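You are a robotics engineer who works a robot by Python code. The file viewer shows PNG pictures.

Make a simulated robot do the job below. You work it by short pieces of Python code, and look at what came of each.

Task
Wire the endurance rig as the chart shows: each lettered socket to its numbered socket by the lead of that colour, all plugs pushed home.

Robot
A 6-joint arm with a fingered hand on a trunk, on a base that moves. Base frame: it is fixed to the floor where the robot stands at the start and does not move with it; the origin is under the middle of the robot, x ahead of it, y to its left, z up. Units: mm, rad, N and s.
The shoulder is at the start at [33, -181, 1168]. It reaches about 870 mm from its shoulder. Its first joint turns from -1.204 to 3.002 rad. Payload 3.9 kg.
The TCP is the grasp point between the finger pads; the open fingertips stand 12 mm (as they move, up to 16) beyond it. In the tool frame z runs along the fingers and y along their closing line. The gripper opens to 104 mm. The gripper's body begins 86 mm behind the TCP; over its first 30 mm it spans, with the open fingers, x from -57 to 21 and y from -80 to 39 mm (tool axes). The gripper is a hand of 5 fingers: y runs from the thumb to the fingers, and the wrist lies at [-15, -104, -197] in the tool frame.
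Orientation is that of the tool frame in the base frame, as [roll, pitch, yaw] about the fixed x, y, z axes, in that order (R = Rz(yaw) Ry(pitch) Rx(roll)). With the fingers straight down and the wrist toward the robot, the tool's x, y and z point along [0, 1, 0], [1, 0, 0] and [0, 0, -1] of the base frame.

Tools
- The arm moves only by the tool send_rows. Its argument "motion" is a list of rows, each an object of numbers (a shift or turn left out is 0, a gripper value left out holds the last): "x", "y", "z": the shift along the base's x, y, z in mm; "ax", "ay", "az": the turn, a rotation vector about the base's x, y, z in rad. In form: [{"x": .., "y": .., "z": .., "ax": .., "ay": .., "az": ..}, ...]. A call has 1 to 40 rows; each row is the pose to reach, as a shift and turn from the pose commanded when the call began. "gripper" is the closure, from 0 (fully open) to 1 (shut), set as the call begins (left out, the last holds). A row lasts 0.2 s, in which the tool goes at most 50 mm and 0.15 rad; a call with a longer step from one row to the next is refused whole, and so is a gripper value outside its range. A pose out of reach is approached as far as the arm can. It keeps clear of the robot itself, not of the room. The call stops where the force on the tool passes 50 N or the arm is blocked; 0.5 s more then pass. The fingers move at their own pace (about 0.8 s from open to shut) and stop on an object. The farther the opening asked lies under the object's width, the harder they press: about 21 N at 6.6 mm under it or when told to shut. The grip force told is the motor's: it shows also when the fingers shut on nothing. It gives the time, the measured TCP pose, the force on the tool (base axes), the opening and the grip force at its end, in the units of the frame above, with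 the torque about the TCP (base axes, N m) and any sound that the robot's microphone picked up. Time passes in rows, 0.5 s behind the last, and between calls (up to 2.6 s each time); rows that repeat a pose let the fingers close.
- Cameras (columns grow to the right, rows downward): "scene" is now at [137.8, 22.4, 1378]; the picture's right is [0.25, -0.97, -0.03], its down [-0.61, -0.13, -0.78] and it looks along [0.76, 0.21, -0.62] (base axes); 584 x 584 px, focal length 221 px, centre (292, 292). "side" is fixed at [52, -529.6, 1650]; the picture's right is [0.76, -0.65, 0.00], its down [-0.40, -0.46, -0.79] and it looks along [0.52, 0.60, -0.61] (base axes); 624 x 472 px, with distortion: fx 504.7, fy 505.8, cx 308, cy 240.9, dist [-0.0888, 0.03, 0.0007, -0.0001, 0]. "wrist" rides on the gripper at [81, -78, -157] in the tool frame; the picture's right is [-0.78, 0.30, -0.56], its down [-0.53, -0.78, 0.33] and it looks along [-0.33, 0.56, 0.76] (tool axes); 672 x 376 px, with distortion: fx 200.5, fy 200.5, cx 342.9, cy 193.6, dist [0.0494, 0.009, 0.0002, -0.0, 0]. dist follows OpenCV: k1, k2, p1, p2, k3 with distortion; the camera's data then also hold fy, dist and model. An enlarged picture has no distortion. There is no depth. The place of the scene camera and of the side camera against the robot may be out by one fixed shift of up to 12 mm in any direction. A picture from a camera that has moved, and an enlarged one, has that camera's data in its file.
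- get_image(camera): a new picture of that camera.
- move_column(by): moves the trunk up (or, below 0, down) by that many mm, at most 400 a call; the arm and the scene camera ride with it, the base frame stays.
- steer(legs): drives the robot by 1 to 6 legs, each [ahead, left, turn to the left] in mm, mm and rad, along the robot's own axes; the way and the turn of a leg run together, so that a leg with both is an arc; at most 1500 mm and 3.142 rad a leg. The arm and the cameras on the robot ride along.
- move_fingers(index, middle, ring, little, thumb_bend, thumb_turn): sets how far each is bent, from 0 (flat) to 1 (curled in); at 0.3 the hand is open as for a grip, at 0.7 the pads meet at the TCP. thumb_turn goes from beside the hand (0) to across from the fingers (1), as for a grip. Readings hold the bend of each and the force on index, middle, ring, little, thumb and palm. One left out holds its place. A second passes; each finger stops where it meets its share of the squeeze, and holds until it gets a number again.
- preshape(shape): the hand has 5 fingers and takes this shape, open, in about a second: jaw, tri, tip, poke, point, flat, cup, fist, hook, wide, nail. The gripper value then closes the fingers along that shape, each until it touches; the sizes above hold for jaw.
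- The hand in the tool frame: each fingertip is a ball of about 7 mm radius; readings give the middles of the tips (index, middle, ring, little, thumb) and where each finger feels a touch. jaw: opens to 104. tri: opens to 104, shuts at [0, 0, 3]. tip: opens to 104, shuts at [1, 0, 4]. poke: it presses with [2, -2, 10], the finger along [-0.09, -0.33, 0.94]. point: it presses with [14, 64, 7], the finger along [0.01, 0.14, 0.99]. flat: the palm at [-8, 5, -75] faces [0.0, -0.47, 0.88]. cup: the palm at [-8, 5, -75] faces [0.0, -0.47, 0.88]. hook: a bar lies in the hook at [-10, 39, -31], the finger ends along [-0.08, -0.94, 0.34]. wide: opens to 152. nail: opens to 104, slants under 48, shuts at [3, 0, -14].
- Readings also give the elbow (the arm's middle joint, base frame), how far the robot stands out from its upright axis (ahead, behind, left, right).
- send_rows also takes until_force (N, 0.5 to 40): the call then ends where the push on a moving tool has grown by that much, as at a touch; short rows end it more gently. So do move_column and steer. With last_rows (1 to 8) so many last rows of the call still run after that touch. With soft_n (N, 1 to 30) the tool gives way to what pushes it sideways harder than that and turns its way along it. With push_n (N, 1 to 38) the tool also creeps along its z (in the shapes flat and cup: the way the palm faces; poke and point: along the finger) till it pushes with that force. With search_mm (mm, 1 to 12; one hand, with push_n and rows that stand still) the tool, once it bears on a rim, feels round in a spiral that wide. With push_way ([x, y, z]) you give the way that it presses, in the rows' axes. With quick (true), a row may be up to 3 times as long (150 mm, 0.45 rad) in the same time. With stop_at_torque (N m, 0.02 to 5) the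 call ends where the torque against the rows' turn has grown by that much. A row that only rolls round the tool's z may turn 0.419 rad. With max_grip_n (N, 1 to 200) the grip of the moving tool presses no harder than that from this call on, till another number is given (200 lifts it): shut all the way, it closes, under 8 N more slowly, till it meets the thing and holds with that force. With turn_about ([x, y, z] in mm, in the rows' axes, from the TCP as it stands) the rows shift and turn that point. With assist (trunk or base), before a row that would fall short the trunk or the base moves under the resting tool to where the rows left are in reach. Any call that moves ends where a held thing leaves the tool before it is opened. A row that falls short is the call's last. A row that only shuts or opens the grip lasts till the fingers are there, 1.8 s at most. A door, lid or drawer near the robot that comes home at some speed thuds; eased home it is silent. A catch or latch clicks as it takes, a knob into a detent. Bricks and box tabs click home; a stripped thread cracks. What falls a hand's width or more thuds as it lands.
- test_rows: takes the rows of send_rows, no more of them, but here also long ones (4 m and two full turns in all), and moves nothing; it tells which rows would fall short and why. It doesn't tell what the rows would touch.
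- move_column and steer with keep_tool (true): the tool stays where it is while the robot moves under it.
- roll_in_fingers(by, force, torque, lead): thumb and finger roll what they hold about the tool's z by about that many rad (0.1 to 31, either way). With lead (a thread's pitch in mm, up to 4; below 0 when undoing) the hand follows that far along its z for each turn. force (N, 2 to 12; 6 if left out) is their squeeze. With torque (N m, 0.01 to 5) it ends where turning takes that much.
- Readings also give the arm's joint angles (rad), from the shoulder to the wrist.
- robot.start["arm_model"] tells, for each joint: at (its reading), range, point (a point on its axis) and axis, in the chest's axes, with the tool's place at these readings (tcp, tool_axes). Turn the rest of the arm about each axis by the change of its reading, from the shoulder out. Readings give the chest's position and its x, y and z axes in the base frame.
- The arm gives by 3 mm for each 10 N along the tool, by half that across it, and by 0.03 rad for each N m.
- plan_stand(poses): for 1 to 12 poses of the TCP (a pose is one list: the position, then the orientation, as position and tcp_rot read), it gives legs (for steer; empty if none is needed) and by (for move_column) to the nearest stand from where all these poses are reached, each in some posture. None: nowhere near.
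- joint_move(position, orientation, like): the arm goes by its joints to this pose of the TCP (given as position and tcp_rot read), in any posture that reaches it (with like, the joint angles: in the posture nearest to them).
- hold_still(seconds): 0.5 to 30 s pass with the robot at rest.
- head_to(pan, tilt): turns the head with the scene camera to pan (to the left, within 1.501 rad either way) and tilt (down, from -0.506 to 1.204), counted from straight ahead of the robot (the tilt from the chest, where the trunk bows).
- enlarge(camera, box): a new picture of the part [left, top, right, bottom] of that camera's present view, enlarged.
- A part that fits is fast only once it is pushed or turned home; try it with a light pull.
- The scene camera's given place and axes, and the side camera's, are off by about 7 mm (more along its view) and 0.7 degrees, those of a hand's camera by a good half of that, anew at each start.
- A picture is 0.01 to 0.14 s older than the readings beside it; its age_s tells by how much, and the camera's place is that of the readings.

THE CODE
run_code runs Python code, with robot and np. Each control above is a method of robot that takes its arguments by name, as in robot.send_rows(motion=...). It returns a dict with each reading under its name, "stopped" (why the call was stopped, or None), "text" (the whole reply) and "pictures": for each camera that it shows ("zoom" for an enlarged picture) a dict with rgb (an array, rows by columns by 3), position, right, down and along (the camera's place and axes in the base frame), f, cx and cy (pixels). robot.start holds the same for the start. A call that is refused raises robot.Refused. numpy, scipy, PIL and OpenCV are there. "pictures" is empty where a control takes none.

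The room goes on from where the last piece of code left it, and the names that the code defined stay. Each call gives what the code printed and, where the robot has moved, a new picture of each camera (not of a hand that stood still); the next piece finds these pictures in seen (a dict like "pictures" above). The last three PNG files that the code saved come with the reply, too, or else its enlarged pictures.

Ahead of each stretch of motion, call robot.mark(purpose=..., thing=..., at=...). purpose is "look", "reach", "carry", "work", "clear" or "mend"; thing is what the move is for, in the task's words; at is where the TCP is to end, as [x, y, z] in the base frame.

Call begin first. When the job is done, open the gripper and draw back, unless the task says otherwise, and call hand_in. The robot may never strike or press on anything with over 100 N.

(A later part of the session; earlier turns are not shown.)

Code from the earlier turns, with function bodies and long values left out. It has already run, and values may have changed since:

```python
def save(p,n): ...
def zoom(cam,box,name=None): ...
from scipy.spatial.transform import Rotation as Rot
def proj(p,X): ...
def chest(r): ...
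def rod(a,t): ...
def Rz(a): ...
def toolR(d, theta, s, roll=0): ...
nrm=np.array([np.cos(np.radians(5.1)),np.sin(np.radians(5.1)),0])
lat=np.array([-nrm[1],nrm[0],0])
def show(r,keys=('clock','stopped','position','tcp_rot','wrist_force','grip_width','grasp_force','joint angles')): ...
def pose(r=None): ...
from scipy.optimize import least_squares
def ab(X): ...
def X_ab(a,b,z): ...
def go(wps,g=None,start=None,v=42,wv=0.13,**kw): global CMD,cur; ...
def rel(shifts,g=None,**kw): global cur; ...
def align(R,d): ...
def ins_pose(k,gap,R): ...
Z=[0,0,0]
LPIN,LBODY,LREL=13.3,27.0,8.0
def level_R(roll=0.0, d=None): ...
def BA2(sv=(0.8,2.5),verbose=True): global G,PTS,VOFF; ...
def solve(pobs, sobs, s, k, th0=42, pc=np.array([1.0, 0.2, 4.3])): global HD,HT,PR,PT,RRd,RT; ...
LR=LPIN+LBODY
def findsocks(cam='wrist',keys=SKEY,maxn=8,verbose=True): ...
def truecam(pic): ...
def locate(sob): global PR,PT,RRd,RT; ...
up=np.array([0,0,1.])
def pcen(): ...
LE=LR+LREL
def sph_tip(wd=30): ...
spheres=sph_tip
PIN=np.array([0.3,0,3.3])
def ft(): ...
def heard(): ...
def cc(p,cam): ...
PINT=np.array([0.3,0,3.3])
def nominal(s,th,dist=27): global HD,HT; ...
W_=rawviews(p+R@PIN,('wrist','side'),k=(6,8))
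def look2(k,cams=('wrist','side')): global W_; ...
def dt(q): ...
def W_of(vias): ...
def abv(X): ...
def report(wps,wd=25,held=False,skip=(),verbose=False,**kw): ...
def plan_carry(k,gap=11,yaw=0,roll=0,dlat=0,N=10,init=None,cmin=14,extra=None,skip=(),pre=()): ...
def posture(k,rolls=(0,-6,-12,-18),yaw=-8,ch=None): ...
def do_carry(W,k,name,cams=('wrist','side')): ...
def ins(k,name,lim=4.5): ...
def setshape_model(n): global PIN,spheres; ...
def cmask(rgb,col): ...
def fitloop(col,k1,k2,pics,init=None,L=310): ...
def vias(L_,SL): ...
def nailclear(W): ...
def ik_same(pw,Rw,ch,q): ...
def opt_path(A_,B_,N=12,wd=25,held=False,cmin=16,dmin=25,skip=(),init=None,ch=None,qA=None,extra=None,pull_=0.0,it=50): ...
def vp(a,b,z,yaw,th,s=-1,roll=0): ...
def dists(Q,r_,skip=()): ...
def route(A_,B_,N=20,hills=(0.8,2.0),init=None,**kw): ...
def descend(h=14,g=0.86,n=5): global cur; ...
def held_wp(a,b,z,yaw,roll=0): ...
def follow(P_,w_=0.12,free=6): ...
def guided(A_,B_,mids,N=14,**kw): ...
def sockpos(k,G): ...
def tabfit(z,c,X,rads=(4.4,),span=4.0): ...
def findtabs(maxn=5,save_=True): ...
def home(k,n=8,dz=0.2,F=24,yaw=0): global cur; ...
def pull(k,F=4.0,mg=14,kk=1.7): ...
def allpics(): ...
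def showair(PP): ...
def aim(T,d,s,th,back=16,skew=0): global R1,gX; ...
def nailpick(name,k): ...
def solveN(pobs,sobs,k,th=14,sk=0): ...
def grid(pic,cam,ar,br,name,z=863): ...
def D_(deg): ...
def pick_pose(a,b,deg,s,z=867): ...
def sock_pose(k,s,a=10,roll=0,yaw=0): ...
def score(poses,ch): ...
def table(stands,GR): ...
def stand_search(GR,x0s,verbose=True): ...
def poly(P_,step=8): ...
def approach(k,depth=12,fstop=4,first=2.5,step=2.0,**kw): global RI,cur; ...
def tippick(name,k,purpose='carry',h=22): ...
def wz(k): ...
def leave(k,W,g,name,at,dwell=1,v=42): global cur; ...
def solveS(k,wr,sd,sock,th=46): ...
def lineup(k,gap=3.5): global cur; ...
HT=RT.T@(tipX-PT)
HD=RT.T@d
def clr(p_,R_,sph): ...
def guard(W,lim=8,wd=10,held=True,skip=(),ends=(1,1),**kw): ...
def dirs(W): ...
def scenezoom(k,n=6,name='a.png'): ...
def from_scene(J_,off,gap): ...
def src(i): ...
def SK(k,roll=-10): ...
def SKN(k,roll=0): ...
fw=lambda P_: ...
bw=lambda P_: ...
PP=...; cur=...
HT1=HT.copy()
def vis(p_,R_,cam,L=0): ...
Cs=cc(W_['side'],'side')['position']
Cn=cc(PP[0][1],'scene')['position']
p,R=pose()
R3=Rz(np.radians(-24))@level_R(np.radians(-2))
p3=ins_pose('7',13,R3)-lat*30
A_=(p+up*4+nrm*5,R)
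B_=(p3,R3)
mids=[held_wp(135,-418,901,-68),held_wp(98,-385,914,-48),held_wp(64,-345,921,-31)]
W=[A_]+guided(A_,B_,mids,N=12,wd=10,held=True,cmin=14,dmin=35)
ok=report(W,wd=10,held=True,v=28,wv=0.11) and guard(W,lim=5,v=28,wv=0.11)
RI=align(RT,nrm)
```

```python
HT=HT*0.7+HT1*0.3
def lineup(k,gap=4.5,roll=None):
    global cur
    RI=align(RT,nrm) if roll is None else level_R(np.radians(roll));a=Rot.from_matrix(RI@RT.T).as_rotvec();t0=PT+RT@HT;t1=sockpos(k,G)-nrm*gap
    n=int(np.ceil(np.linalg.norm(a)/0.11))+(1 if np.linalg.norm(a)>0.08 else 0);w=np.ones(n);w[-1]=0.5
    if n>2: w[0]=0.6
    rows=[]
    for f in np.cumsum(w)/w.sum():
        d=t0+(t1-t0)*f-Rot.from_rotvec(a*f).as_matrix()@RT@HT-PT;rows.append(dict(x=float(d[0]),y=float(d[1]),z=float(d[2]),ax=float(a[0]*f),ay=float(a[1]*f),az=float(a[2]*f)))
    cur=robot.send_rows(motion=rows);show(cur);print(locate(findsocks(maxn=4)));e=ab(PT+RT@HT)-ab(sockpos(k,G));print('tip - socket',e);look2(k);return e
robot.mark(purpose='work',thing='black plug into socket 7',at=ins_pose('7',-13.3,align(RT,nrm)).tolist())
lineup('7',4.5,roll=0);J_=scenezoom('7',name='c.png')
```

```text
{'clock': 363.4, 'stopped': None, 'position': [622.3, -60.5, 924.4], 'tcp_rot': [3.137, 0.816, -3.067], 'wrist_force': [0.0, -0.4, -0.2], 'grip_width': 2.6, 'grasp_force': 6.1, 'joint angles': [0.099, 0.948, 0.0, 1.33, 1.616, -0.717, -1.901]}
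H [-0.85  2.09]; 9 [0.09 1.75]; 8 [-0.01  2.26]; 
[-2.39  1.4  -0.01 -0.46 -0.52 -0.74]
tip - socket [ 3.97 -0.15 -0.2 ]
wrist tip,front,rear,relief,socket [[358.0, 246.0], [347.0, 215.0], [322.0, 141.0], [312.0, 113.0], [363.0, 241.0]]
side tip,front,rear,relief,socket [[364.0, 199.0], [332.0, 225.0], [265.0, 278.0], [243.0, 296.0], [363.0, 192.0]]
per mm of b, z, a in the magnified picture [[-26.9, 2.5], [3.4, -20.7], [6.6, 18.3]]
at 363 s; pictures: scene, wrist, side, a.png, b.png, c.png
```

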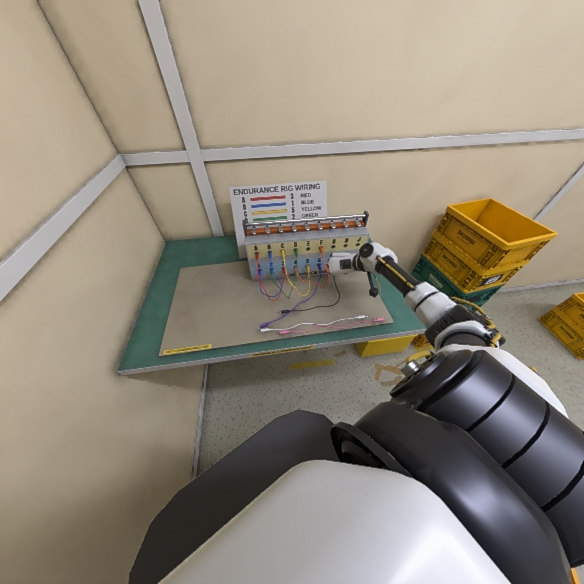

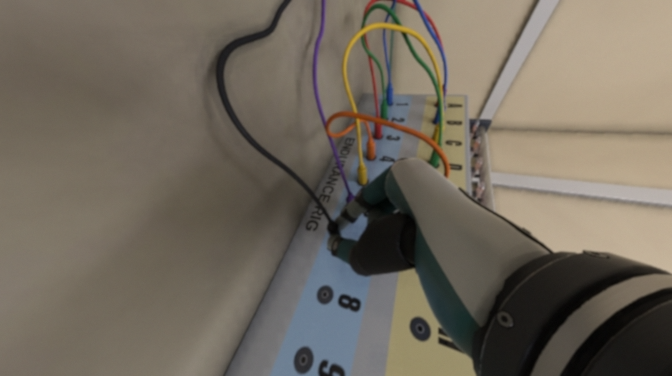

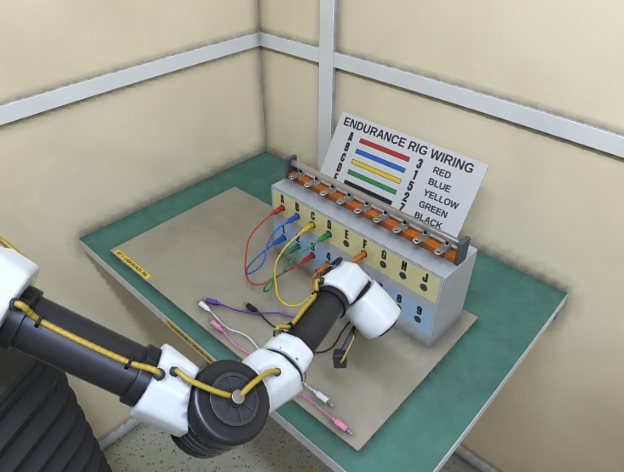

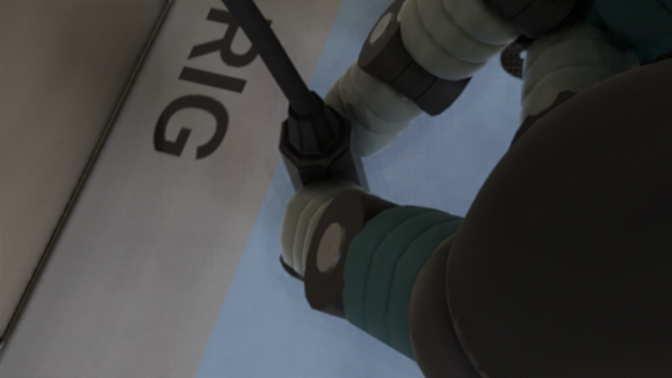

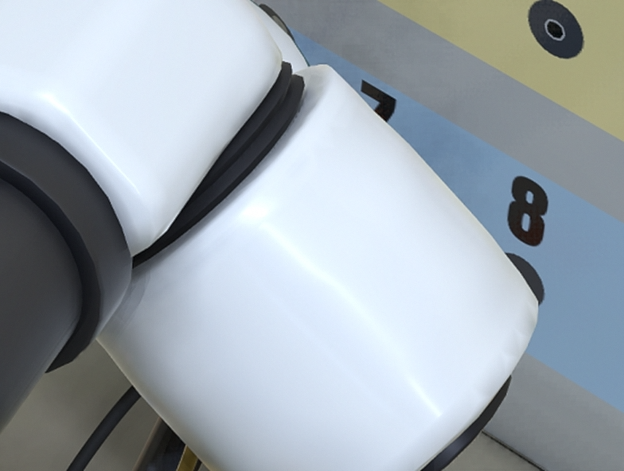

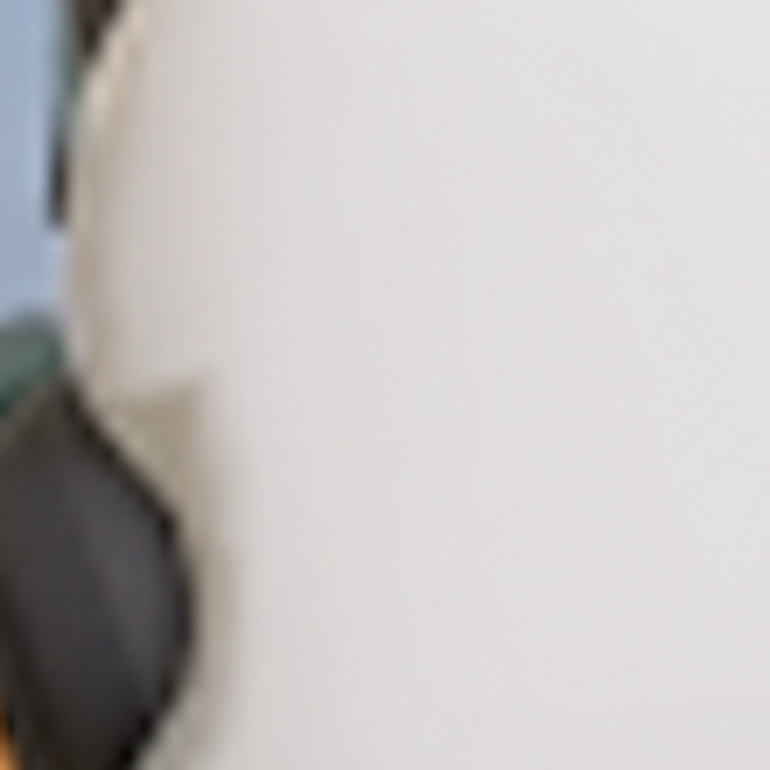

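```python
approach('7',depth=12,fstop=3.2,first=2.0,step=1.6);ft();wz('7')
```

```text
{'clock': 365.3, 'stopped': "stopped in row 7: the force on the tool changed by as much as was asked; the commanded pose now lies on the row's line, as far along as the tool got", 'wrist_force': [-1.5, -0.6, 0.2], 'torque': [-0.02, -0.02, 0.0], 'grasp_force': 7.6, 'finger forces': [7.1, 0.0, 0.1, 0.0, 7.7, 0.0]}
tip - socket [ 0.31  2.98 -0.6 ] force (in,lat,z) [-1.55 -0.47  0.2 ] touch [[2.9, 6.6, 6.2], None, None, None, [1.9, -5.6, 5.1]] []
  tips [0.8, 9.4, 4.6] [0.9, -10.0, 3.1] touch [[2.9, 6.6, 6.2], None, None, None, [1.9, -5.6, 5.1]]

[-0.99 -0.95  0.58 -0.53 -0.45 -0.83]
[[312.0, 289.0], [295.0, 240.0], [275.0, 183.0], [263.0, 147.0], [255.0, 123.0], [239.0, 78.0]] [[26.73 11.38  1.66]
 [28.02 -8.02  2.58]]
at 365 s; pictures: scene, wrist, side, a.png
```

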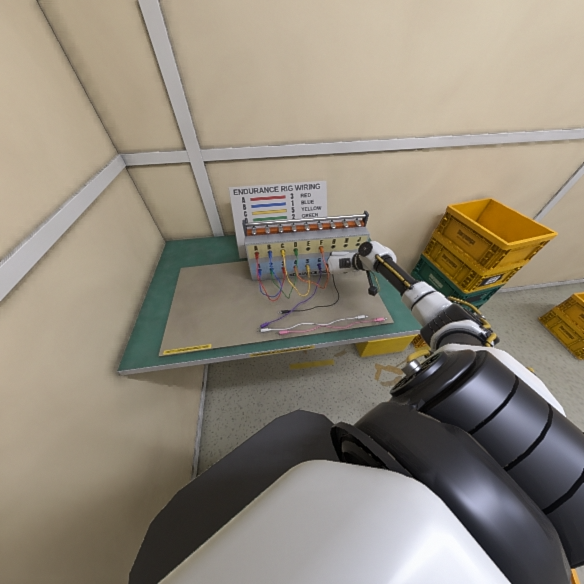

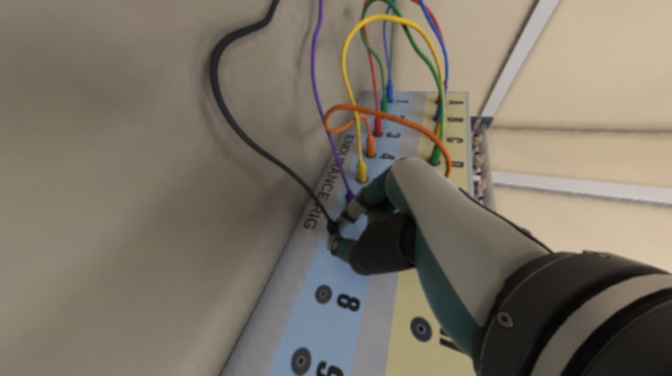

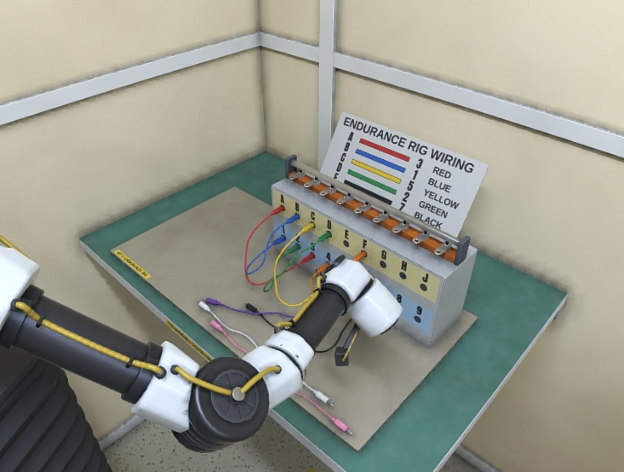

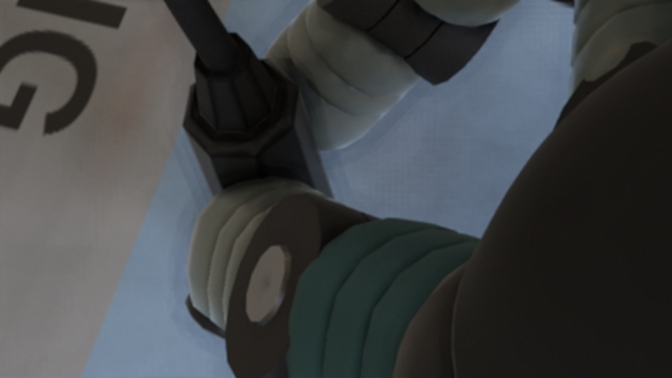

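```python
def wzz(k,box=(318,218,350,246),n=6,name='a.png',gain=2.6):
    zs=[zoom('wrist',box) for _ in range(n)];acc=np.mean([np.asarray(z['rgb']).astype(float) for z in zs],0);z=zs[0]
    im=np.clip((acc/255)**0.7*255*gain*0.7,0,255).astype('uint8');save(im,name);return z
print(locate(findsocks(maxn=4)));print('tip',ab(PT+RT@HT)-ab(sockpos('7',G)),'dir',np.degrees(RT@HD@lat),np.degrees((RT@HD)[2]))
z_=wzz('7');tc=truecam(z_);s_=sockpos('7',G)
print('axis',proj(tc,[s_-nrm*a for a in (0,13.3,27,40.3,49)]).round().tolist());print('model',proj(tc,[PT+RT@(HT-HD*L) for L in (0,13.3,27,40.3,49)]).round().tolist())
X=s_-nrm*40;print((proj(tc,[X+lat,X+up,X-nrm])-proj(tc,X)).round(1).tolist())
look2('7',('wrist',));save(W_['wrist'],'b.png');wzz('7');
```

```text
H [-0.9  -1.06]; 8 [ 0.02 -0.86]; 9 [ 0.2  -1.45]; 
[-0.99 -0.95  0.58 -0.53 -0.44 -0.83]
tip [-0.89  0.53 -0.01] dir 0.02963863332391879 0.028302456954116345
axis [[410.0, 371.0], [386.0, 301.0], [358.0, 220.0], [328.0, 133.0], [307.0, 70.0]]
model [[414.0, 369.0], [390.0, 299.0], [362.0, 219.0], [333.0, 132.0], [311.0, 70.0]]
[[4.9, -13.0], [13.9, 3.3], [-2.4, -7.0]]
wrist tip,front,rear,relief,socket [[358.0, 246.0], [347.0, 215.0], [322.0, 141.0], [312.0, 113.0], [357.0, 250.0]]
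at 365 s; pictures: b.png, a.png
```

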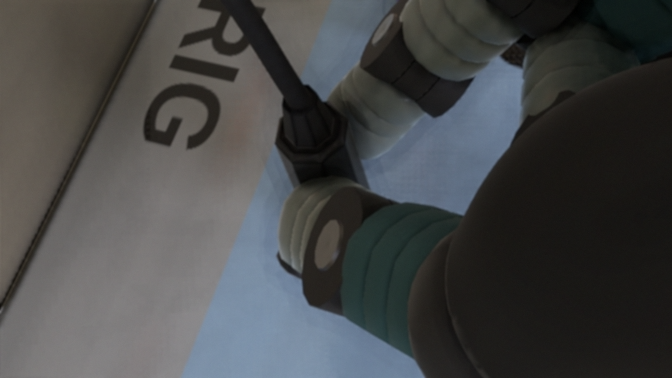

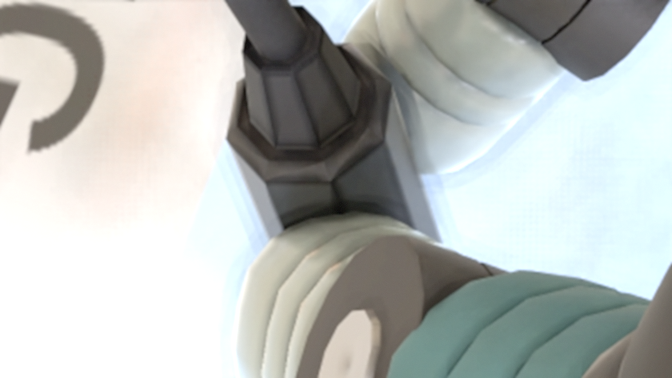

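```python
s=up*1.4-lat*0.9
rel([s]+[s+nrm*1.4*i for i in range(1,7)],until_force=3.2);ft();print(heard())
def chk(k):
    global z_,tc
    print(locate(findsocks(maxn=4,verbose=False)));print('tip',ab(PT+RT@HT)-ab(sockpos(k,G)),'fingers',(abv(PT+np.array(cur['fingertips'])[[0,4]]@RT.T)-ab(sockpos(k,G))).round(1).tolist())
    z_=wzz(k,box=(318,216,350,244));tc=truecam(z_);s_=sockpos(k,G);print('axis at a=27,35,40,44,49',proj(tc,[s_-nrm*a for a in (27,35,40.3,44,49)]).round().tolist())
chk('7')
```

```text
{'clock': 366.7, 'stopped': 'stopped in row 5: the held thing left the tool; the commanded pose is now the measured one', 'position': [628.6, -57.5, 924.9], 'wrist_force': [-0.9, 0.3, 0.1], 'torque': [0.0, -0.01, -0.01], 'grip_width': 0.2, 'grasp_force': 7.1, 'finger forces': [0.0, 0.0, 0.0, 0.2, 0.0, 0.0]}
  tips [1.4, 5.7, 4.5] [-0.2, -7.6, 3.6] touch None
[]

[-1.59  1.85 -0.05 -0.82 -0.38 -0.31]
tip [-2.74  0.69  1.19] fingers [[25.4, 7.6, 2.6], [25.0, -5.7, 4.3]]
axis at a=27,35,40,44,49 [[338.0, 230.0], [320.0, 177.0], [307.0, 140.0], [297.0, 113.0], [284.0, 75.0]]
at 367 s; pictures: scene, wrist, side, a.png
```

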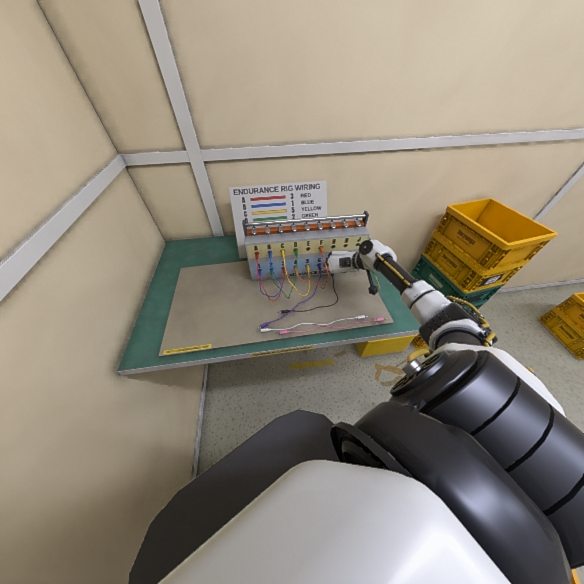

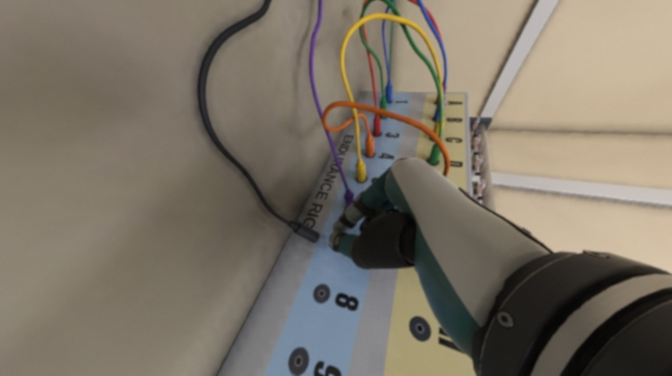

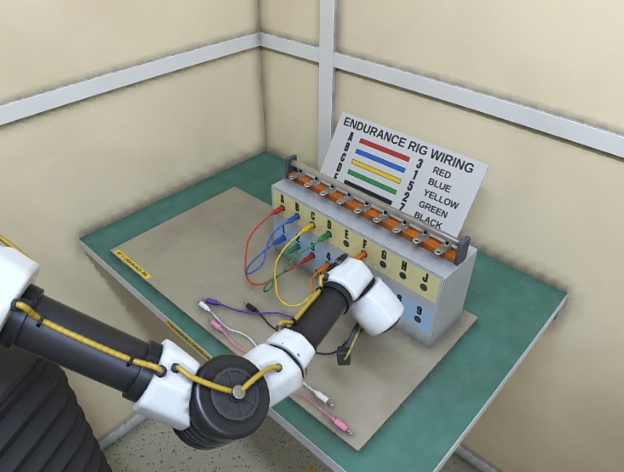

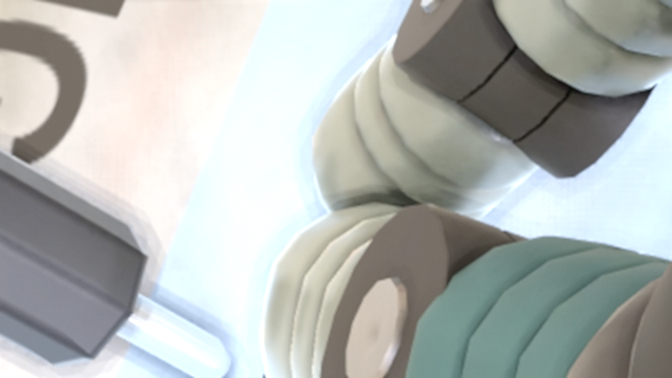

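```python
zw=zoom('wrist',[250,190,362,266],'a.png');zn=zoom('scene',[300,245,365,310],'b.png')
tc=truecam(zw);print(proj(tc,[sockpos('7',G),X_ab(0,-288,860),X_ab(0,-288,890),X_ab(40,-288,860),X_ab(80,-288,860),X_ab(0,-308,860)]).round())
print(proj(cc(zn,'scene'),[sockpos('7',G),X_ab(0,-288,860),X_ab(40,-288,860),X_ab(80,-288,860)]).round())
```

```text
[[494. 273.]
 [250. 210.]
 [368. 240.]
 [183. 117.]
 [ 90. -10.]
 [209. 291.]]
[[273. 167.]
 [258. 262.]
 [278. 322.]
 [300. 385.]]
at 367 s; pictures: a.png, b.png
```

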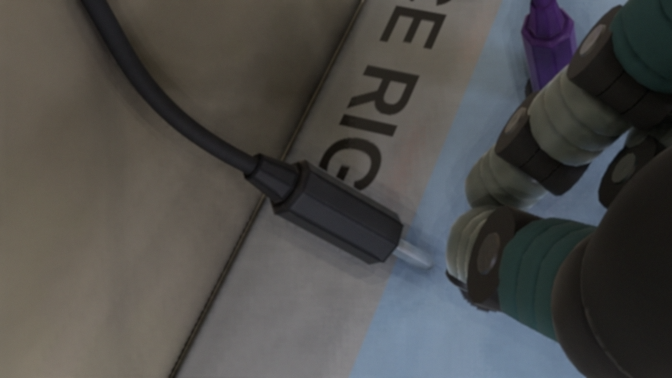

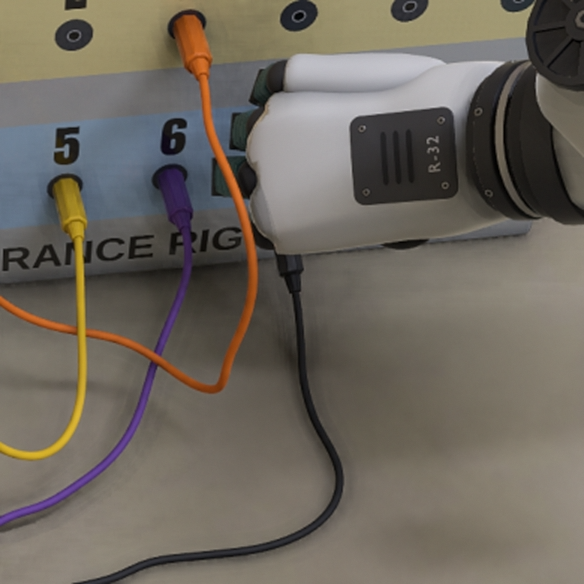

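```python
cn=cc(zn,'scene')
def res(x):
    T=X_ab(*x[:3]);d=Rz(x[3])@(nrm*np.cos(x[4])+up*np.sin(x[4]));o=[]
    for L,u,v in ((0,431,266),(LPIN,394,242),(LR,287,187),(LE,252,166)): o+=list((proj(tc,T-d*L)[0]-[u,v])/2)
    for L,u,v in ((LR,291,272),(LE,296,290)): o+=list((proj(cn,T-d*L)[0]-[u,v])/2.5)
    return np.r_[o,(x[0]-0.7)/0.4]
r=least_squares(res,[1,-290,905,0,0.6]);print(r.x[:3].round(1),np.degrees(r.x[3:]).round(1),r.fun.round(1))
Tl=X_ab(*r.x[:3]);dl=Rz(r.x[3])@(nrm*np.cos(r.x[4])+up*np.sin(r.x[4]));print([ab(Tl-dl*L).round(1).tolist() for L in (LPIN,28,LR,LE)])
print({k:np.round(v,0).tolist() for k,v in sph_tip(10).items()})
for th in (47,52,56,60):
    for yw in (0,6):
        R_=toolR(Rz(np.radians(yw))@nrm,np.radians(th),-1);print('grip',th,yw,clr(Tl-dl*28-R_@PINT,R_,sph_tip(19)))
for th in (50,54,58):
    R_=toolR(nrm,np.radians(th),-1);A=np.array(list(sph_tip(8).values()));zz=(X_ab(50,-310,867.3)-R_@PINT+A[:,:3]@R_.T)[:,2]-A[:,3]-860;print('mat',th,[(n,round(z)) for n,z in zip(sph_tip(8),zz) if z<25])
for th in (32,36,40,44):
    R_=toolR(nrm,np.radians(th),-1);p_=sockpos('7',G)-nrm*15-R_@PINT;A=np.array(list(sph_tip(8).values()));Q=abv(p_+A[:,:3]@R_.T);print('in',th,[(n,round(z)) for n,z in zip(sph_tip(8),Q[:,0]-A[:,3]) if z<25],clr(p_,R_,sph_tip(8))['plugs'])
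```

```text
[   0.3 -290.1  906.8] [ 6.7 33.9] [ 2.1  0.2 -2.  -0.1  0.6 -0.7 -0.3 -0.2  1.4  0.5  1.1  0.7 -0.9]
[[11.3, -291.4, 899.4], [23.4, -292.8, 891.2], [33.6, -294.0, 884.4], [40.8, -294.8, 879.4]]
{'itip': [0.0, 12.0, 4.0, 7.0], 'idip': [3.0, 18.0, -18.0, 8.0], 'ipip': [5.0, 28.0, -40.0, 9.0], 'imcp': [8, 22, -70, 13], 'ttip': [0.0, -12.0, 2.0, 7.0], 'tip': [0.0, -22.0, -23.0, 10.0], 'tmcp': [0.0, -39.0, -60.0, 17.0], 'mpip': [-11, 20, -30, 9], 'rpip': [-29, 17, -37, 9], 'lpip': [-44, 15, -45, 8], 'ldip': [-43, -11, -54, 8], 'lmcp': [-46, 15, -88, 13], 'palm': [-17, -20, -105, 42], 'flange': [-15, -65, -145, 45], 'wrist': [-15, -104, -197, 62], 'cam': [87, -84, -166, 30]}
grip 47 0 {'rig': (16.4, 'itip'), 'rail': (39.3, 'itip'), 'mat': (23.4, 'itip'), 'plugs': (15.7, 'ipip'), 'cords': (13.6, 'ipip')}
grip 47 6 {'rig': (15.1, 'ttip'), 'rail': (37.8, 'ttip'), 'mat': (23.4, 'itip'), 'plugs': (19.3, 'mpip'), 'cords': (18.1, 'ipip')}
grip 52 0 {'rig': (16.4, 'itip'), 'rail': (39.3, 'itip'), 'mat': (23.4, 'itip'), 'plugs': (17.5, 'mpip'), 'cords': (14.1, 'ipip')}
grip 52 6 {'rig': (15.2, 'ttip'), 'rail': (37.9, 'ttip'), 'mat': (23.4, 'itip'), 'plugs': (20.0, 'mpip'), 'cords': (18.9, 'ipip')}
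grip 56 0 {'rig': (16.4, 'itip'), 'rail': (39.3, 'itip'), 'mat': (23.4, 'itip'), 'plugs': (17.9, 'mpip'), 'cords': (14.8, 'ipip')}
grip 56 6 {'rig': (15.2, 'ttip'), 'rail': (37.9, 'ttip'), 'mat': (23.4, 'itip'), 'plugs': (20.7, 'mpip'), 'cords': (19.3, 'ipip')}
grip 60 0 {'rig': (16.4, 'itip'), 'rail': (39.3, 'itip'), 'mat': (10.3, 'cam'), 'plugs': (18.5, 'mpip'), 'cords': (15.1, 'ipip')}
grip 60 6 {'rig': (15.3, 'ttip'), 'rail': (38.0, 'ttip'), 'mat': (10.3, 'cam'), 'plugs': (21.5, 'mpip'), 'cords': (19.9, 'ipip')}
mat 50 [('itip', 0), ('idip', 11), ('ipip', 23), ('ttip', 1), ('tip', 14), ('cam', 20)]
mat 54 [('itip', 0), ('idip', 10), ('ipip', 20), ('ttip', 1), ('tip', 13), ('cam', 7)]
mat 58 [('itip', 0), ('idip', 8), ('ipip', 17), ('ttip', 1), ('tip', 11), ('tmcp', 24), ('cam', -7)]
in 32 [('itip', 8), ('idip', 21), ('ttip', 8), ('tip', 19), ('mpip', 14), ('rpip', 3), ('lpip', -5), ('ldip', 1), ('lmcp', 11), ('palm', 16)] (17.1, 'lmcp')
in 36 [('itip', 8), ('idip', 22), ('ttip', 8), ('tip', 20), ('mpip', 16), ('rpip', 6), ('lpip', 0), ('ldip', 6), ('lmcp', 18), ('palm', 23)] (16.7, 'lmcp')
in 40 [('itip', 8), ('idip', 23), ('ttip', 8), ('tip', 22), ('mpip', 19), ('rpip', 9), ('lpip', 4), ('ldip', 11)] (16.2, 'lmcp')
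in 44 [('itip', 8), ('idip', 24), ('ttip', 8), ('tip', 23), ('mpip', 21), ('rpip', 13), ('lpip', 9), ('ldip', 16)] (16.6, 'lmcp')
at 367 s; pictures: none, as the robot has not moved
```

```python
print(PINT);Rg=toolR(Rz(np.radians(6))@nrm,np.radians(51),-1);Xg=Tl-dl*27.5
def moveT(X,Rn,fr=(0.25,0.6,0.88,1.0),pin=None,**kw):
    # from the located true pose to the pose with the pinch at X
    global cur
    pin=PIN if pin is None else pin
    a=Rot.from_matrix(Rn@RT.T).as_rotvec();X0=PT+RT@pin;rows=[]
    for f in fr:
        d=X0+(X-X0)*f-Rot.from_rotvec(a*f).as_matrix()@RT@pin-PT;rows.append(dict(x=float(d[0]),y=float(d[1]),z=float(d[2]),ax=float(a[0]*f),ay=float(a[1]*f),az=float(a[2]*f)))
    cur=robot.send_rows(motion=rows,**kw);show(cur,('clock','stopped','position','wrist_force','grip_width','finger forces'));ft()
locate(findsocks(maxn=4,verbose=False))
robot.mark(purpose='mend',thing='black lead, right plug (slipped from the fingers)',at=(Xg-Rg@PINT).tolist())
moveT(Xg,Rg,fr=(0.12,0.45,0.8,1.0),gripper=0.82)
print(locate(findsocks(maxn=4,verbose=False)));print('fingers',abv(PT+np.array(cur['fingertips'])[[0,4]]@RT.T).round(1).tolist(),'target',ab(Xg))
zw=zoom('wrist',[280,190,392,266],'a.png');print(proj(truecam(zw),[Tl-dl*L for L in (0,LPIN,27.5,LR,LE)]).round().tolist())
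```

```text
[0.3 0.  3.3]

{'clock': 368.0, 'stopped': None, 'position': [633.9, -65.6, 892.3], 'wrist_force': [0.5, -0.5, 0.2], 'grip_width': 19.6, 'finger forces': [0.0, 0.0, 0.0, 0.1, 0.0, 0.0]}
  tips [0.8, 16.2, 3.0] [-0.6, -18.2, 3.1] touch None

[-0.09  0.25 -0.01 -0.05 -0.02  0.03]
fingers [[23.6, -276.7, 891.6], [19.0, -310.8, 892.5]] target [  23.03 -292.73  891.49]
[[428.0, 276.0], [392.0, 245.0], [350.0, 209.0], [309.0, 175.0], [279.0, 149.0]]
at 368 s; pictures: scene, wrist, side, a.png
```

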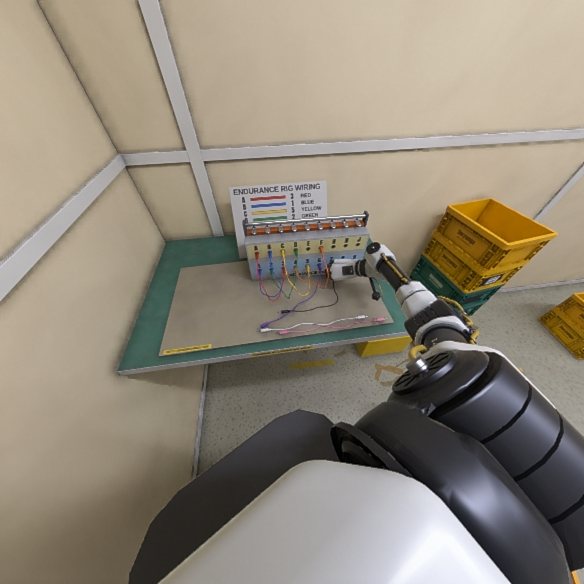

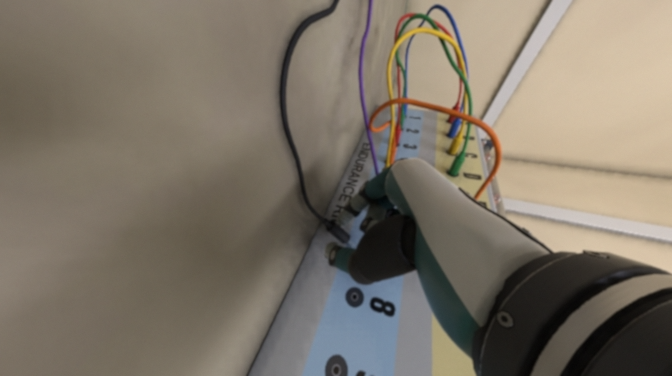

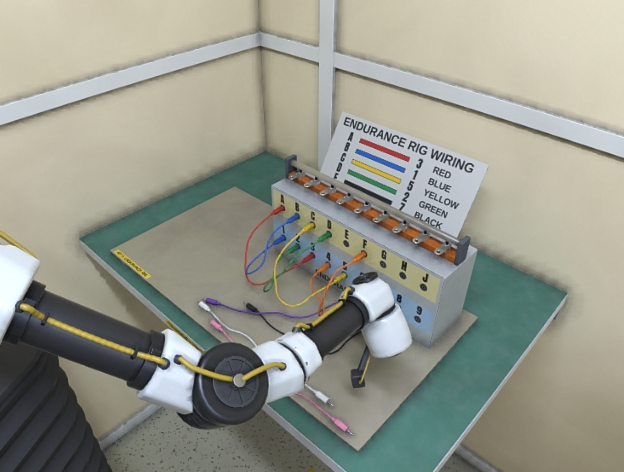

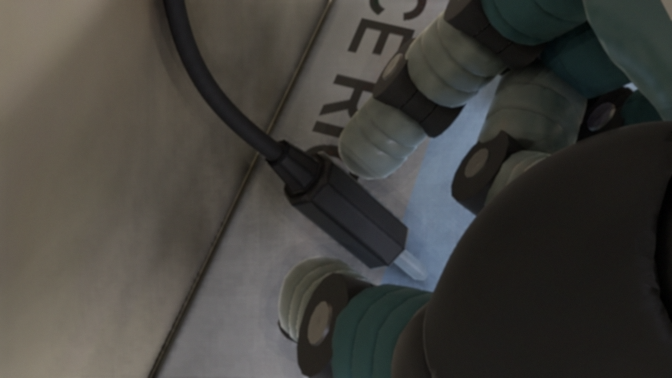

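```python
d_=-dl*2.2+lat*0.3
rel([d_]*5,g=1.0,max_grip_n=11);ft();print(heard())
print(locate(findsocks(maxn=4,verbose=False)));print('fingers',abv(PT+np.array(cur['fingertips'])[[0,4]]@RT.T).round(1).tolist(),'target',ab(Xg))
zw=zoom('wrist',[280,190,392,266],'a.png');print(proj(truecam(zw),[Tl-dl*L for L in (0,LPIN,27.5,LR,LE)]).round().tolist(),proj(truecam(zw),PT+np.array(cur['fingertips'])[[0,4]]@RT.T).round().tolist())
```

```text
{'clock': 369.4, 'stopped': None, 'position': [631.7, -64.6, 892.2], 'wrist_force': [-0.3, 0.2, -0.1], 'torque': [0.01, 0.02, 0.01], 'grip_width': 7.7, 'grasp_force': 11.4, 'finger forces': [9.5, 0.0, 0.1, 0.0, 9.5, 0.0]}
  tips [2.2, 10.0, 4.0] [-0.5, -11.2, 3.2] touch [[2.4, 5.7, 4.3], None, None, None, [0.0, -5.7, 3.0]]
[]

[-0.48  1.37  0.17 -0.37 -0.15  0.16]
fingers [[23.7, -282.5, 888.4], [20.3, -303.4, 891.0]] target [  23.03 -292.73  891.49]
[[434.0, 281.0], [398.0, 250.0], [356.0, 215.0], [315.0, 180.0], [285.0, 155.0]] [[358.0, 166.0], [336.0, 269.0]]
at 369 s; pictures: scene, wrist, side, a.png
```

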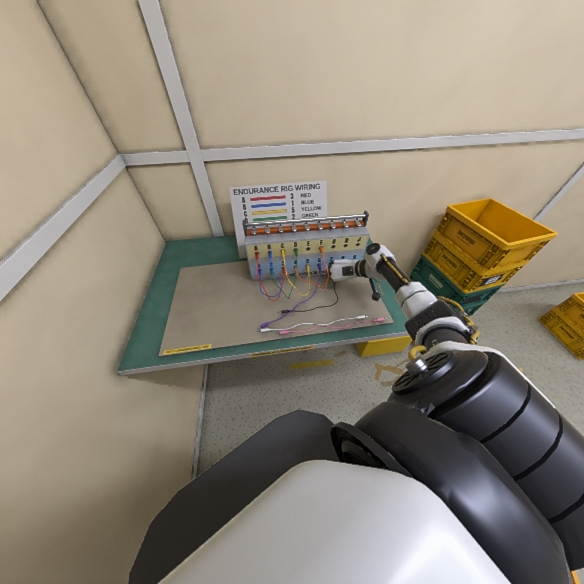

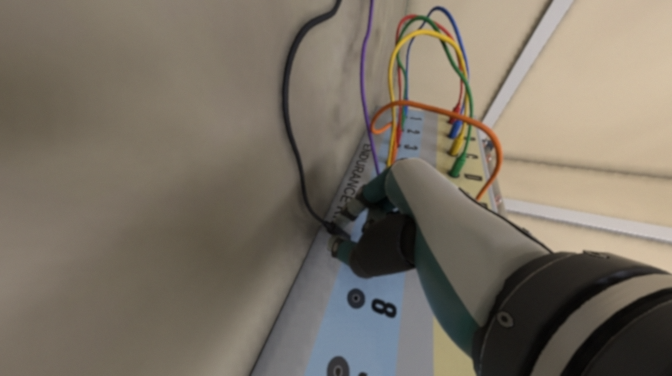

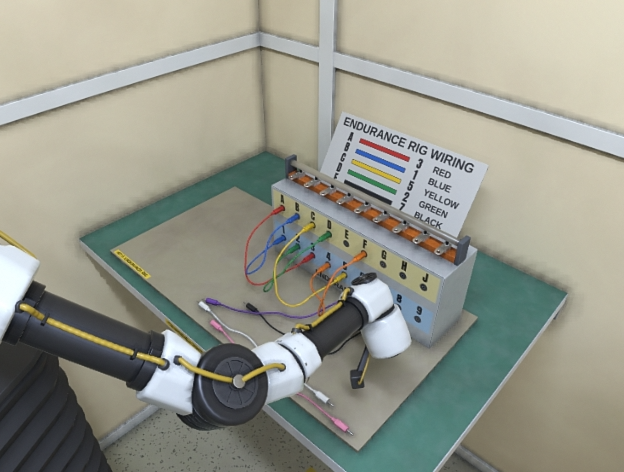

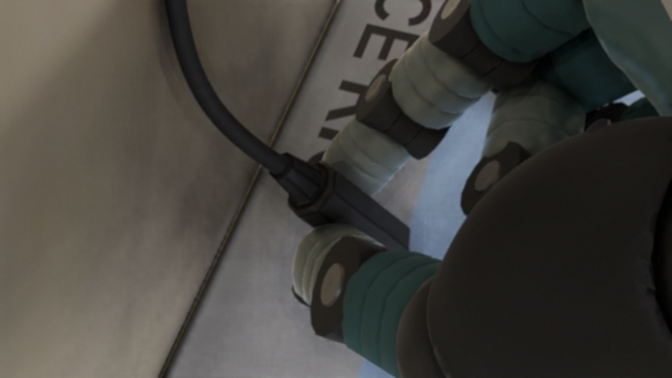

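```python
for th in (33,38,43):
    nominal(-1,th,27.6)
    for yw,rl,pt in ((0,0,0),(-8,0,0),(-14,0,0),(-8,-6,0),(6,0,0),(6,8,0),(0,10,0),(0,0,-8),(-8,0,-8)):
        R3=Rz(np.radians(yw))@rod(lat,np.radians(-pt))@level_R(np.radians(rl));p3=ins_pose('7',3,R3);c_=clr(p3,R3,sph_tip(10))
        print(th,(yw,rl,pt),'side',vis(p3,R3,Cs),'scene',vis(p3,R3,Cn),c_['cords'],c_['plugs'],c_['rig'])
```

```text
33 (0, 0, 0) side (-35.9, 'wrist') scene (-5.0, 'imcp') (8.4, 'imcp') (17.4, 'lmcp') (11.3, 'lpip')
33 (-8, 0, 0) side (-43.0, 'wrist') scene (-3.8, 'imcp') (3.9, 'imcp') (12.7, 'lmcp') (9.0, 'lpip')
33 (-14, 0, 0) side (-33.1, 'wrist') scene (-1.0, 'palm') (3.3, 'imcp') (9.6, 'lmcp') (7.1, 'lpip')
33 (-8, -6, 0) side (-22.8, 'wrist') scene (-1.7, 'palm') (4.2, 'imcp') (2.9, 'lmcp') (8.1, 'lpip')
33 (6, 0, 0) side (-22.1, 'flange') scene (-6.4, 'mpip') (14.2, 'imcp') (21.2, 'lmcp') (12.8, 'lpip')
33 (6, 8, 0) side (-25.0, 'palm') scene (-5.8, 'mpip') (21.3, 'imcp') (24.8, 'itip') (11.9, 'lpip')
33 (0, 10, 0) side (-25.4, 'flange') scene (-5.7, 'mpip') (16.3, 'imcp') (22.0, 'itip') (11.3, 'lpip')
33 (0, 0, -8) side (-14.9, 'tmcp') scene (-6.9, 'imcp') (8.2, 'imcp') (19.3, 'lmcp') (2.1, 'lpip')
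33 (-8, 0, -8) side (-17.2, 'wrist') scene (-2.6, 'imcp') (2.2, 'imcp') (16.7, 'lmcp') (-0.1, 'lpip')
38 (0, 0, 0) side (-51.7, 'wrist') scene (-2.5, 'mpip') (8.1, 'imcp') (19.1, 'lmcp') (17.1, 'lpip')
38 (-8, 0, 0) side (-46.8, 'wrist') scene (1.0, 'imcp') (3.8, 'imcp') (12.9, 'lmcp') (14.7, 'lpip')
38 (-14, 0, 0) side (-28.9, 'wrist') scene (-6.4, 'palm') (3.9, 'palm') (8.5, 'lmcp') (12.7, 'lpip')
38 (-8, -6, 0) side (-27.6, 'wrist') scene (-6.7, 'palm') (3.2, 'palm') (3.4, 'lmcp') (13.8, 'lpip')
38 (6, 0, 0) side (-34.3, 'flange') scene (-5.6, 'mpip') (14.1, 'imcp') (23.8, 'lmcp') (18.5, 'lpip')
38 (6, 8, 0) side (-30.2, 'palm') scene (-5.8, 'mpip') (20.6, 'imcp') (24.9, 'itip') (17.6, 'lpip')
38 (0, 10, 0) side (-28.9, 'flange') scene (-8.3, 'mpip') (15.1, 'imcp') (22.1, 'itip') (17.1, 'lpip')
38 (0, 0, -8) side (-23.4, 'wrist') scene (-9.9, 'imcp') (7.5, 'imcp') (19.2, 'lmcp') (7.7, 'lpip')
38 (-8, 0, -8) side (-32.3, 'wrist') scene (-5.9, 'imcp') (1.9, 'imcp') (15.7, 'lmcp') (5.4, 'lpip')
43 (0, 0, 0) side (-50.2, 'wrist') scene (-1.7, 'mpip') (8.5, 'imcp') (19.8, 'idip') (22.8, 'lpip')
43 (-8, 0, 0) side (-35.7, 'wrist') scene (-1.3, 'palm') (4.1, 'imcp') (13.9, 'idip') (20.4, 'lpip')
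43 (-14, 0, 0) side (-18.1, 'wrist') scene (-10.4, 'palm') (0.7, 'palm') (9.8, 'lmcp') (18.3, 'lpip')
43 (-8, -6, 0) side (-24.9, 'wrist') scene (-10.0, 'palm') (1.2, 'palm') (6.7, 'lmcp') (19.5, 'lpip')
43 (6, 0, 0) side (-39.6, 'flange') scene (-3.2, 'mpip') (14.6, 'imcp') (24.3, 'idip') (22.2, 'ttip')
43 (6, 8, 0) side (-29.5, 'palm') scene (-3.9, 'mpip') (20.5, 'imcp') (24.9, 'itip') (22.2, 'ttip')
43 (0, 10, 0) side (-23.0, 'flange') scene (-6.8, 'mpip') (14.3, 'imcp') (22.1, 'itip') (22.8, 'lpip')
43 (0, 0, -8) side (-40.3, 'wrist') scene (-5.2, 'imcp') (6.8, 'imcp') (19.7, 'lmcp') (13.3, 'lpip')
43 (-8, 0, -8) side (-44.1, 'wrist') scene (-4.4, 'imcp') (1.5, 'imcp') (14.7, 'lmcp') (11.0, 'lpip')
at 369 s; pictures: none, as the robot has not moved
```

```python
Rm=toolR(Rz(np.radians(-18))@nrm,np.radians(52),-1);Xm=X_ab(48,-318,869.5);print(clr(Xm-Rm@PINT,Rm,sph_tip(10)),score([(Xm-Rm@PINT,Rm)],chest(cur))[0][:2])
Rh=Rot.from_rotvec(Rot.from_matrix(Rm@RT.T).as_rotvec()*0.6).as_matrix()@RT
p,R=pose();off=p-PT
W=[(X_ab(38,-307,884)-Rh@PINT+off,Rh),(X_ab(47,-317,876)-Rm@PINT+off,Rm),(Xm-Rm@PINT+off,Rm)]
if report(W,wd=10,v=10,wv=0.1):
    robot.mark(purpose='mend',thing='black lead, right plug: level it in the fingers on the mat',at=W[-1][0].tolist())
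    go(W,v=10,wv=0.1);ft()
    rel([Z]*2,push_n=4,push_way=[0,0,-1]);ft()
    print(locate(findsocks(maxn=4,verbose=False)));print('fingers',abv(PT+np.array(cur['fingertips'])[[0,4]]@RT.T).round(1).tolist())
    nominal(-1,40,27.6);look2('7')
```

```text
{'rig': (37.3, 'itip'), 'rail': (66.1, 'itip'), 'mat': (1.7, 'itip'), 'plugs': (44.9, 'rpip'), 'cords': (21.2, 'palm')} (np.float64(0.802860721246381), np.float64(79.26))
rows 6 det 77.45 margin 0.71 err 0.2 dq 0.26 {'rig': (19.8, 'ttip', 0), 'rail': (42.8, 'ttip', 0), 'mat': (1.3, 'itip', 5), 'plugs': (24.3, 'mpip', 0), 'cords': (23.1, 'palm', 4)}
 pinch [[27, -298, 889], [33, -303, 887], [39, -309, 884], [45, -316, 880], [49, -320, 874], [49, -320, 869]]
every row is in reach
{'clock': 370.9, 'stopped': None, 'position': [608.8, -91.6, 872.9], 'tcp_rot': [3.141, 0.912, 2.913], 'wrist_force': [3.6, -0.5, 2.2], 'grip_width': 7.8, 'grasp_force': 10.9, 'joint angles': [-0.079, 0.815, 0.0, 1.401, 1.103, -0.326, -1.442]}
  err [ 0.92 -0.23  1.56] [-0.04 -0.25  0.1 ]
  tips [2.2, 10.0, 4.0] [-0.5, -11.2, 3.2] touch [[2.1, 7.0, 3.8], None, None, None, [1.7, -6.0, 3.9]]
{'clock': 371.6, 'stopped': None, 'position': [608.5, -93.2, 870.6], 'wrist_force': [3.3, -0.1, 2.2], 'torque': [0.0, 0.04, 0.01], 'grip_width': 7.8, 'grasp_force': 10.9, 'finger forces': [10.1, 0.0, 0.0, 0.0, 9.8, 0.0]}
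  tips [2.2, 10.0, 4.0] [-0.5, -11.2, 3.2] touch [[1.7, 5.9, 3.7], None, None, None, [0.2, -6.3, 4.3]]

[-1.76  0.86  1.43 -0.54 -2.44  1.98]
fingers [[46.2, -310.1, 868.4], [51.7, -330.6, 871.1]]
wrist tip,front,rear,relief,socket [[370.0, 253.0], [352.0, 219.0], [310.0, 139.0], [294.0, 109.0], [665.0, 117.0]]
side tip,front,rear,relief,socket [[382.0, 200.0], [340.0, 225.0], [253.0, 276.0], [225.0, 292.0], [321.0, -45.0]]
at 372 s; pictures: scene, wrist, side, a.png, b.png
```

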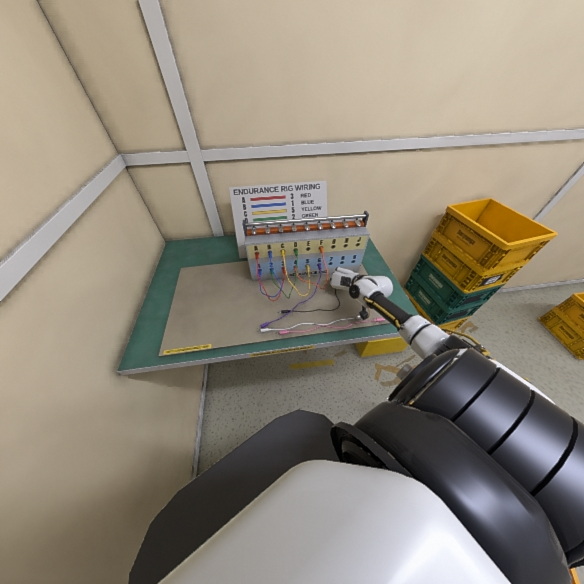

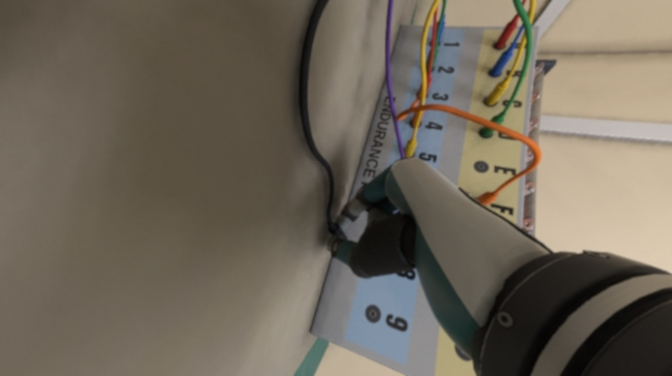

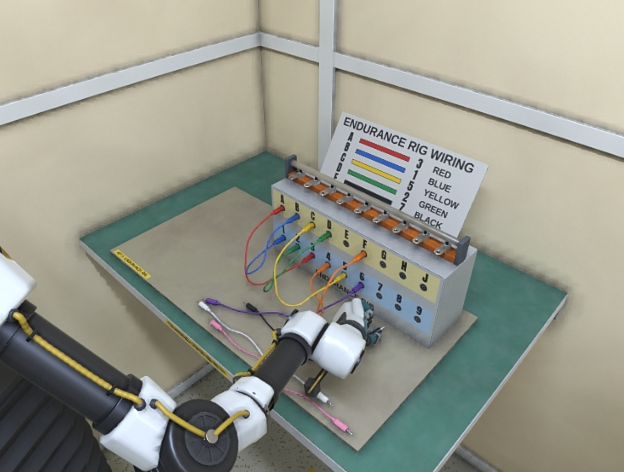

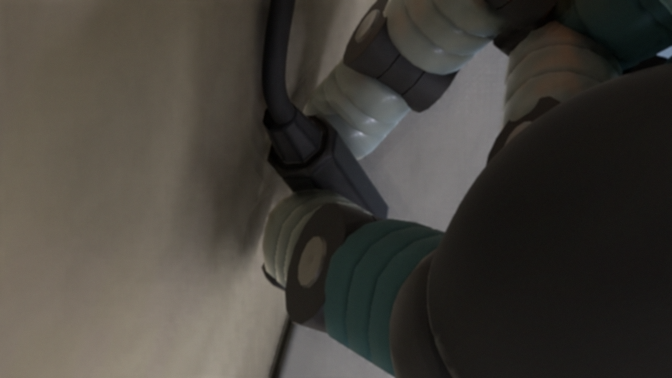

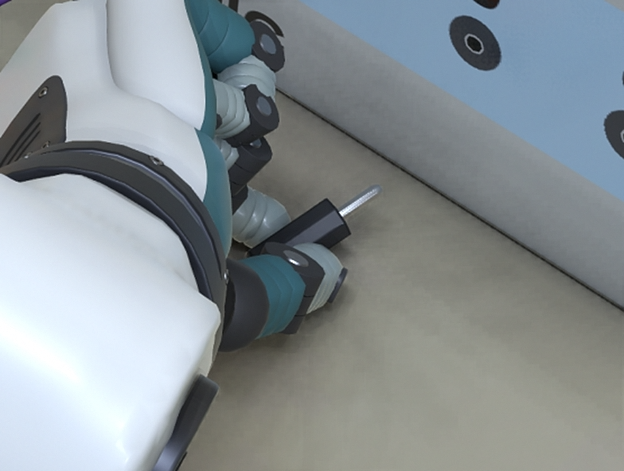

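```python
off=np.array((475,43))-proj(cc(W_['side'],'side'),sockpos('8',G))[0];print(off)
e=solve([('wrist',W_['wrist'],LE,281,122),('wrist',W_['wrist'],LR,304,152),('side',W_['side'],0,379-off[0],187-off[1]),('side',W_['side'],LPIN,337-off[0],216-off[1])],findsocks(maxn=3),-1,'7',33,pc=pcen())
print(pcen(),[ab(PT+RT@(HT-HD*L)).round(1).tolist() for L in (0,27,LR,LE)])
zoom('side',[290,365,350,410],'a.png');zoom('scene',[335,300,395,335],'b.png');
```

```text
[ 4.78 -2.5 ]
9 [-1.87  0.25]; E [-2.91  1.89]; 
HT [-22.38  -0.28  19.14] theta 34.8 skew 2.9 pinch from tip 27.8 dpose [-2.01  0.98  1.44 -0.32 -1.82  0.92  0.    0.  ]
res [ 0.2  0.1 -0.2 -0.7 -0.4 -0.1  0.7  0.2] [ 0.1  0.2  0.2 -0.2] [0.3 1.  0.4]
tip - socket (a,b,z) [ 23.84 -39.94 -40.9 ] yaw -14.7 pitch 17.5
[ 0.9 -0.4  3.8] [[23.8, -327.9, 878.7], [48.7, -321.4, 870.5], [61.0, -318.2, 866.5], [69.1, -316.1, 863.9]]
at 372 s; pictures: a.png, b.png
```

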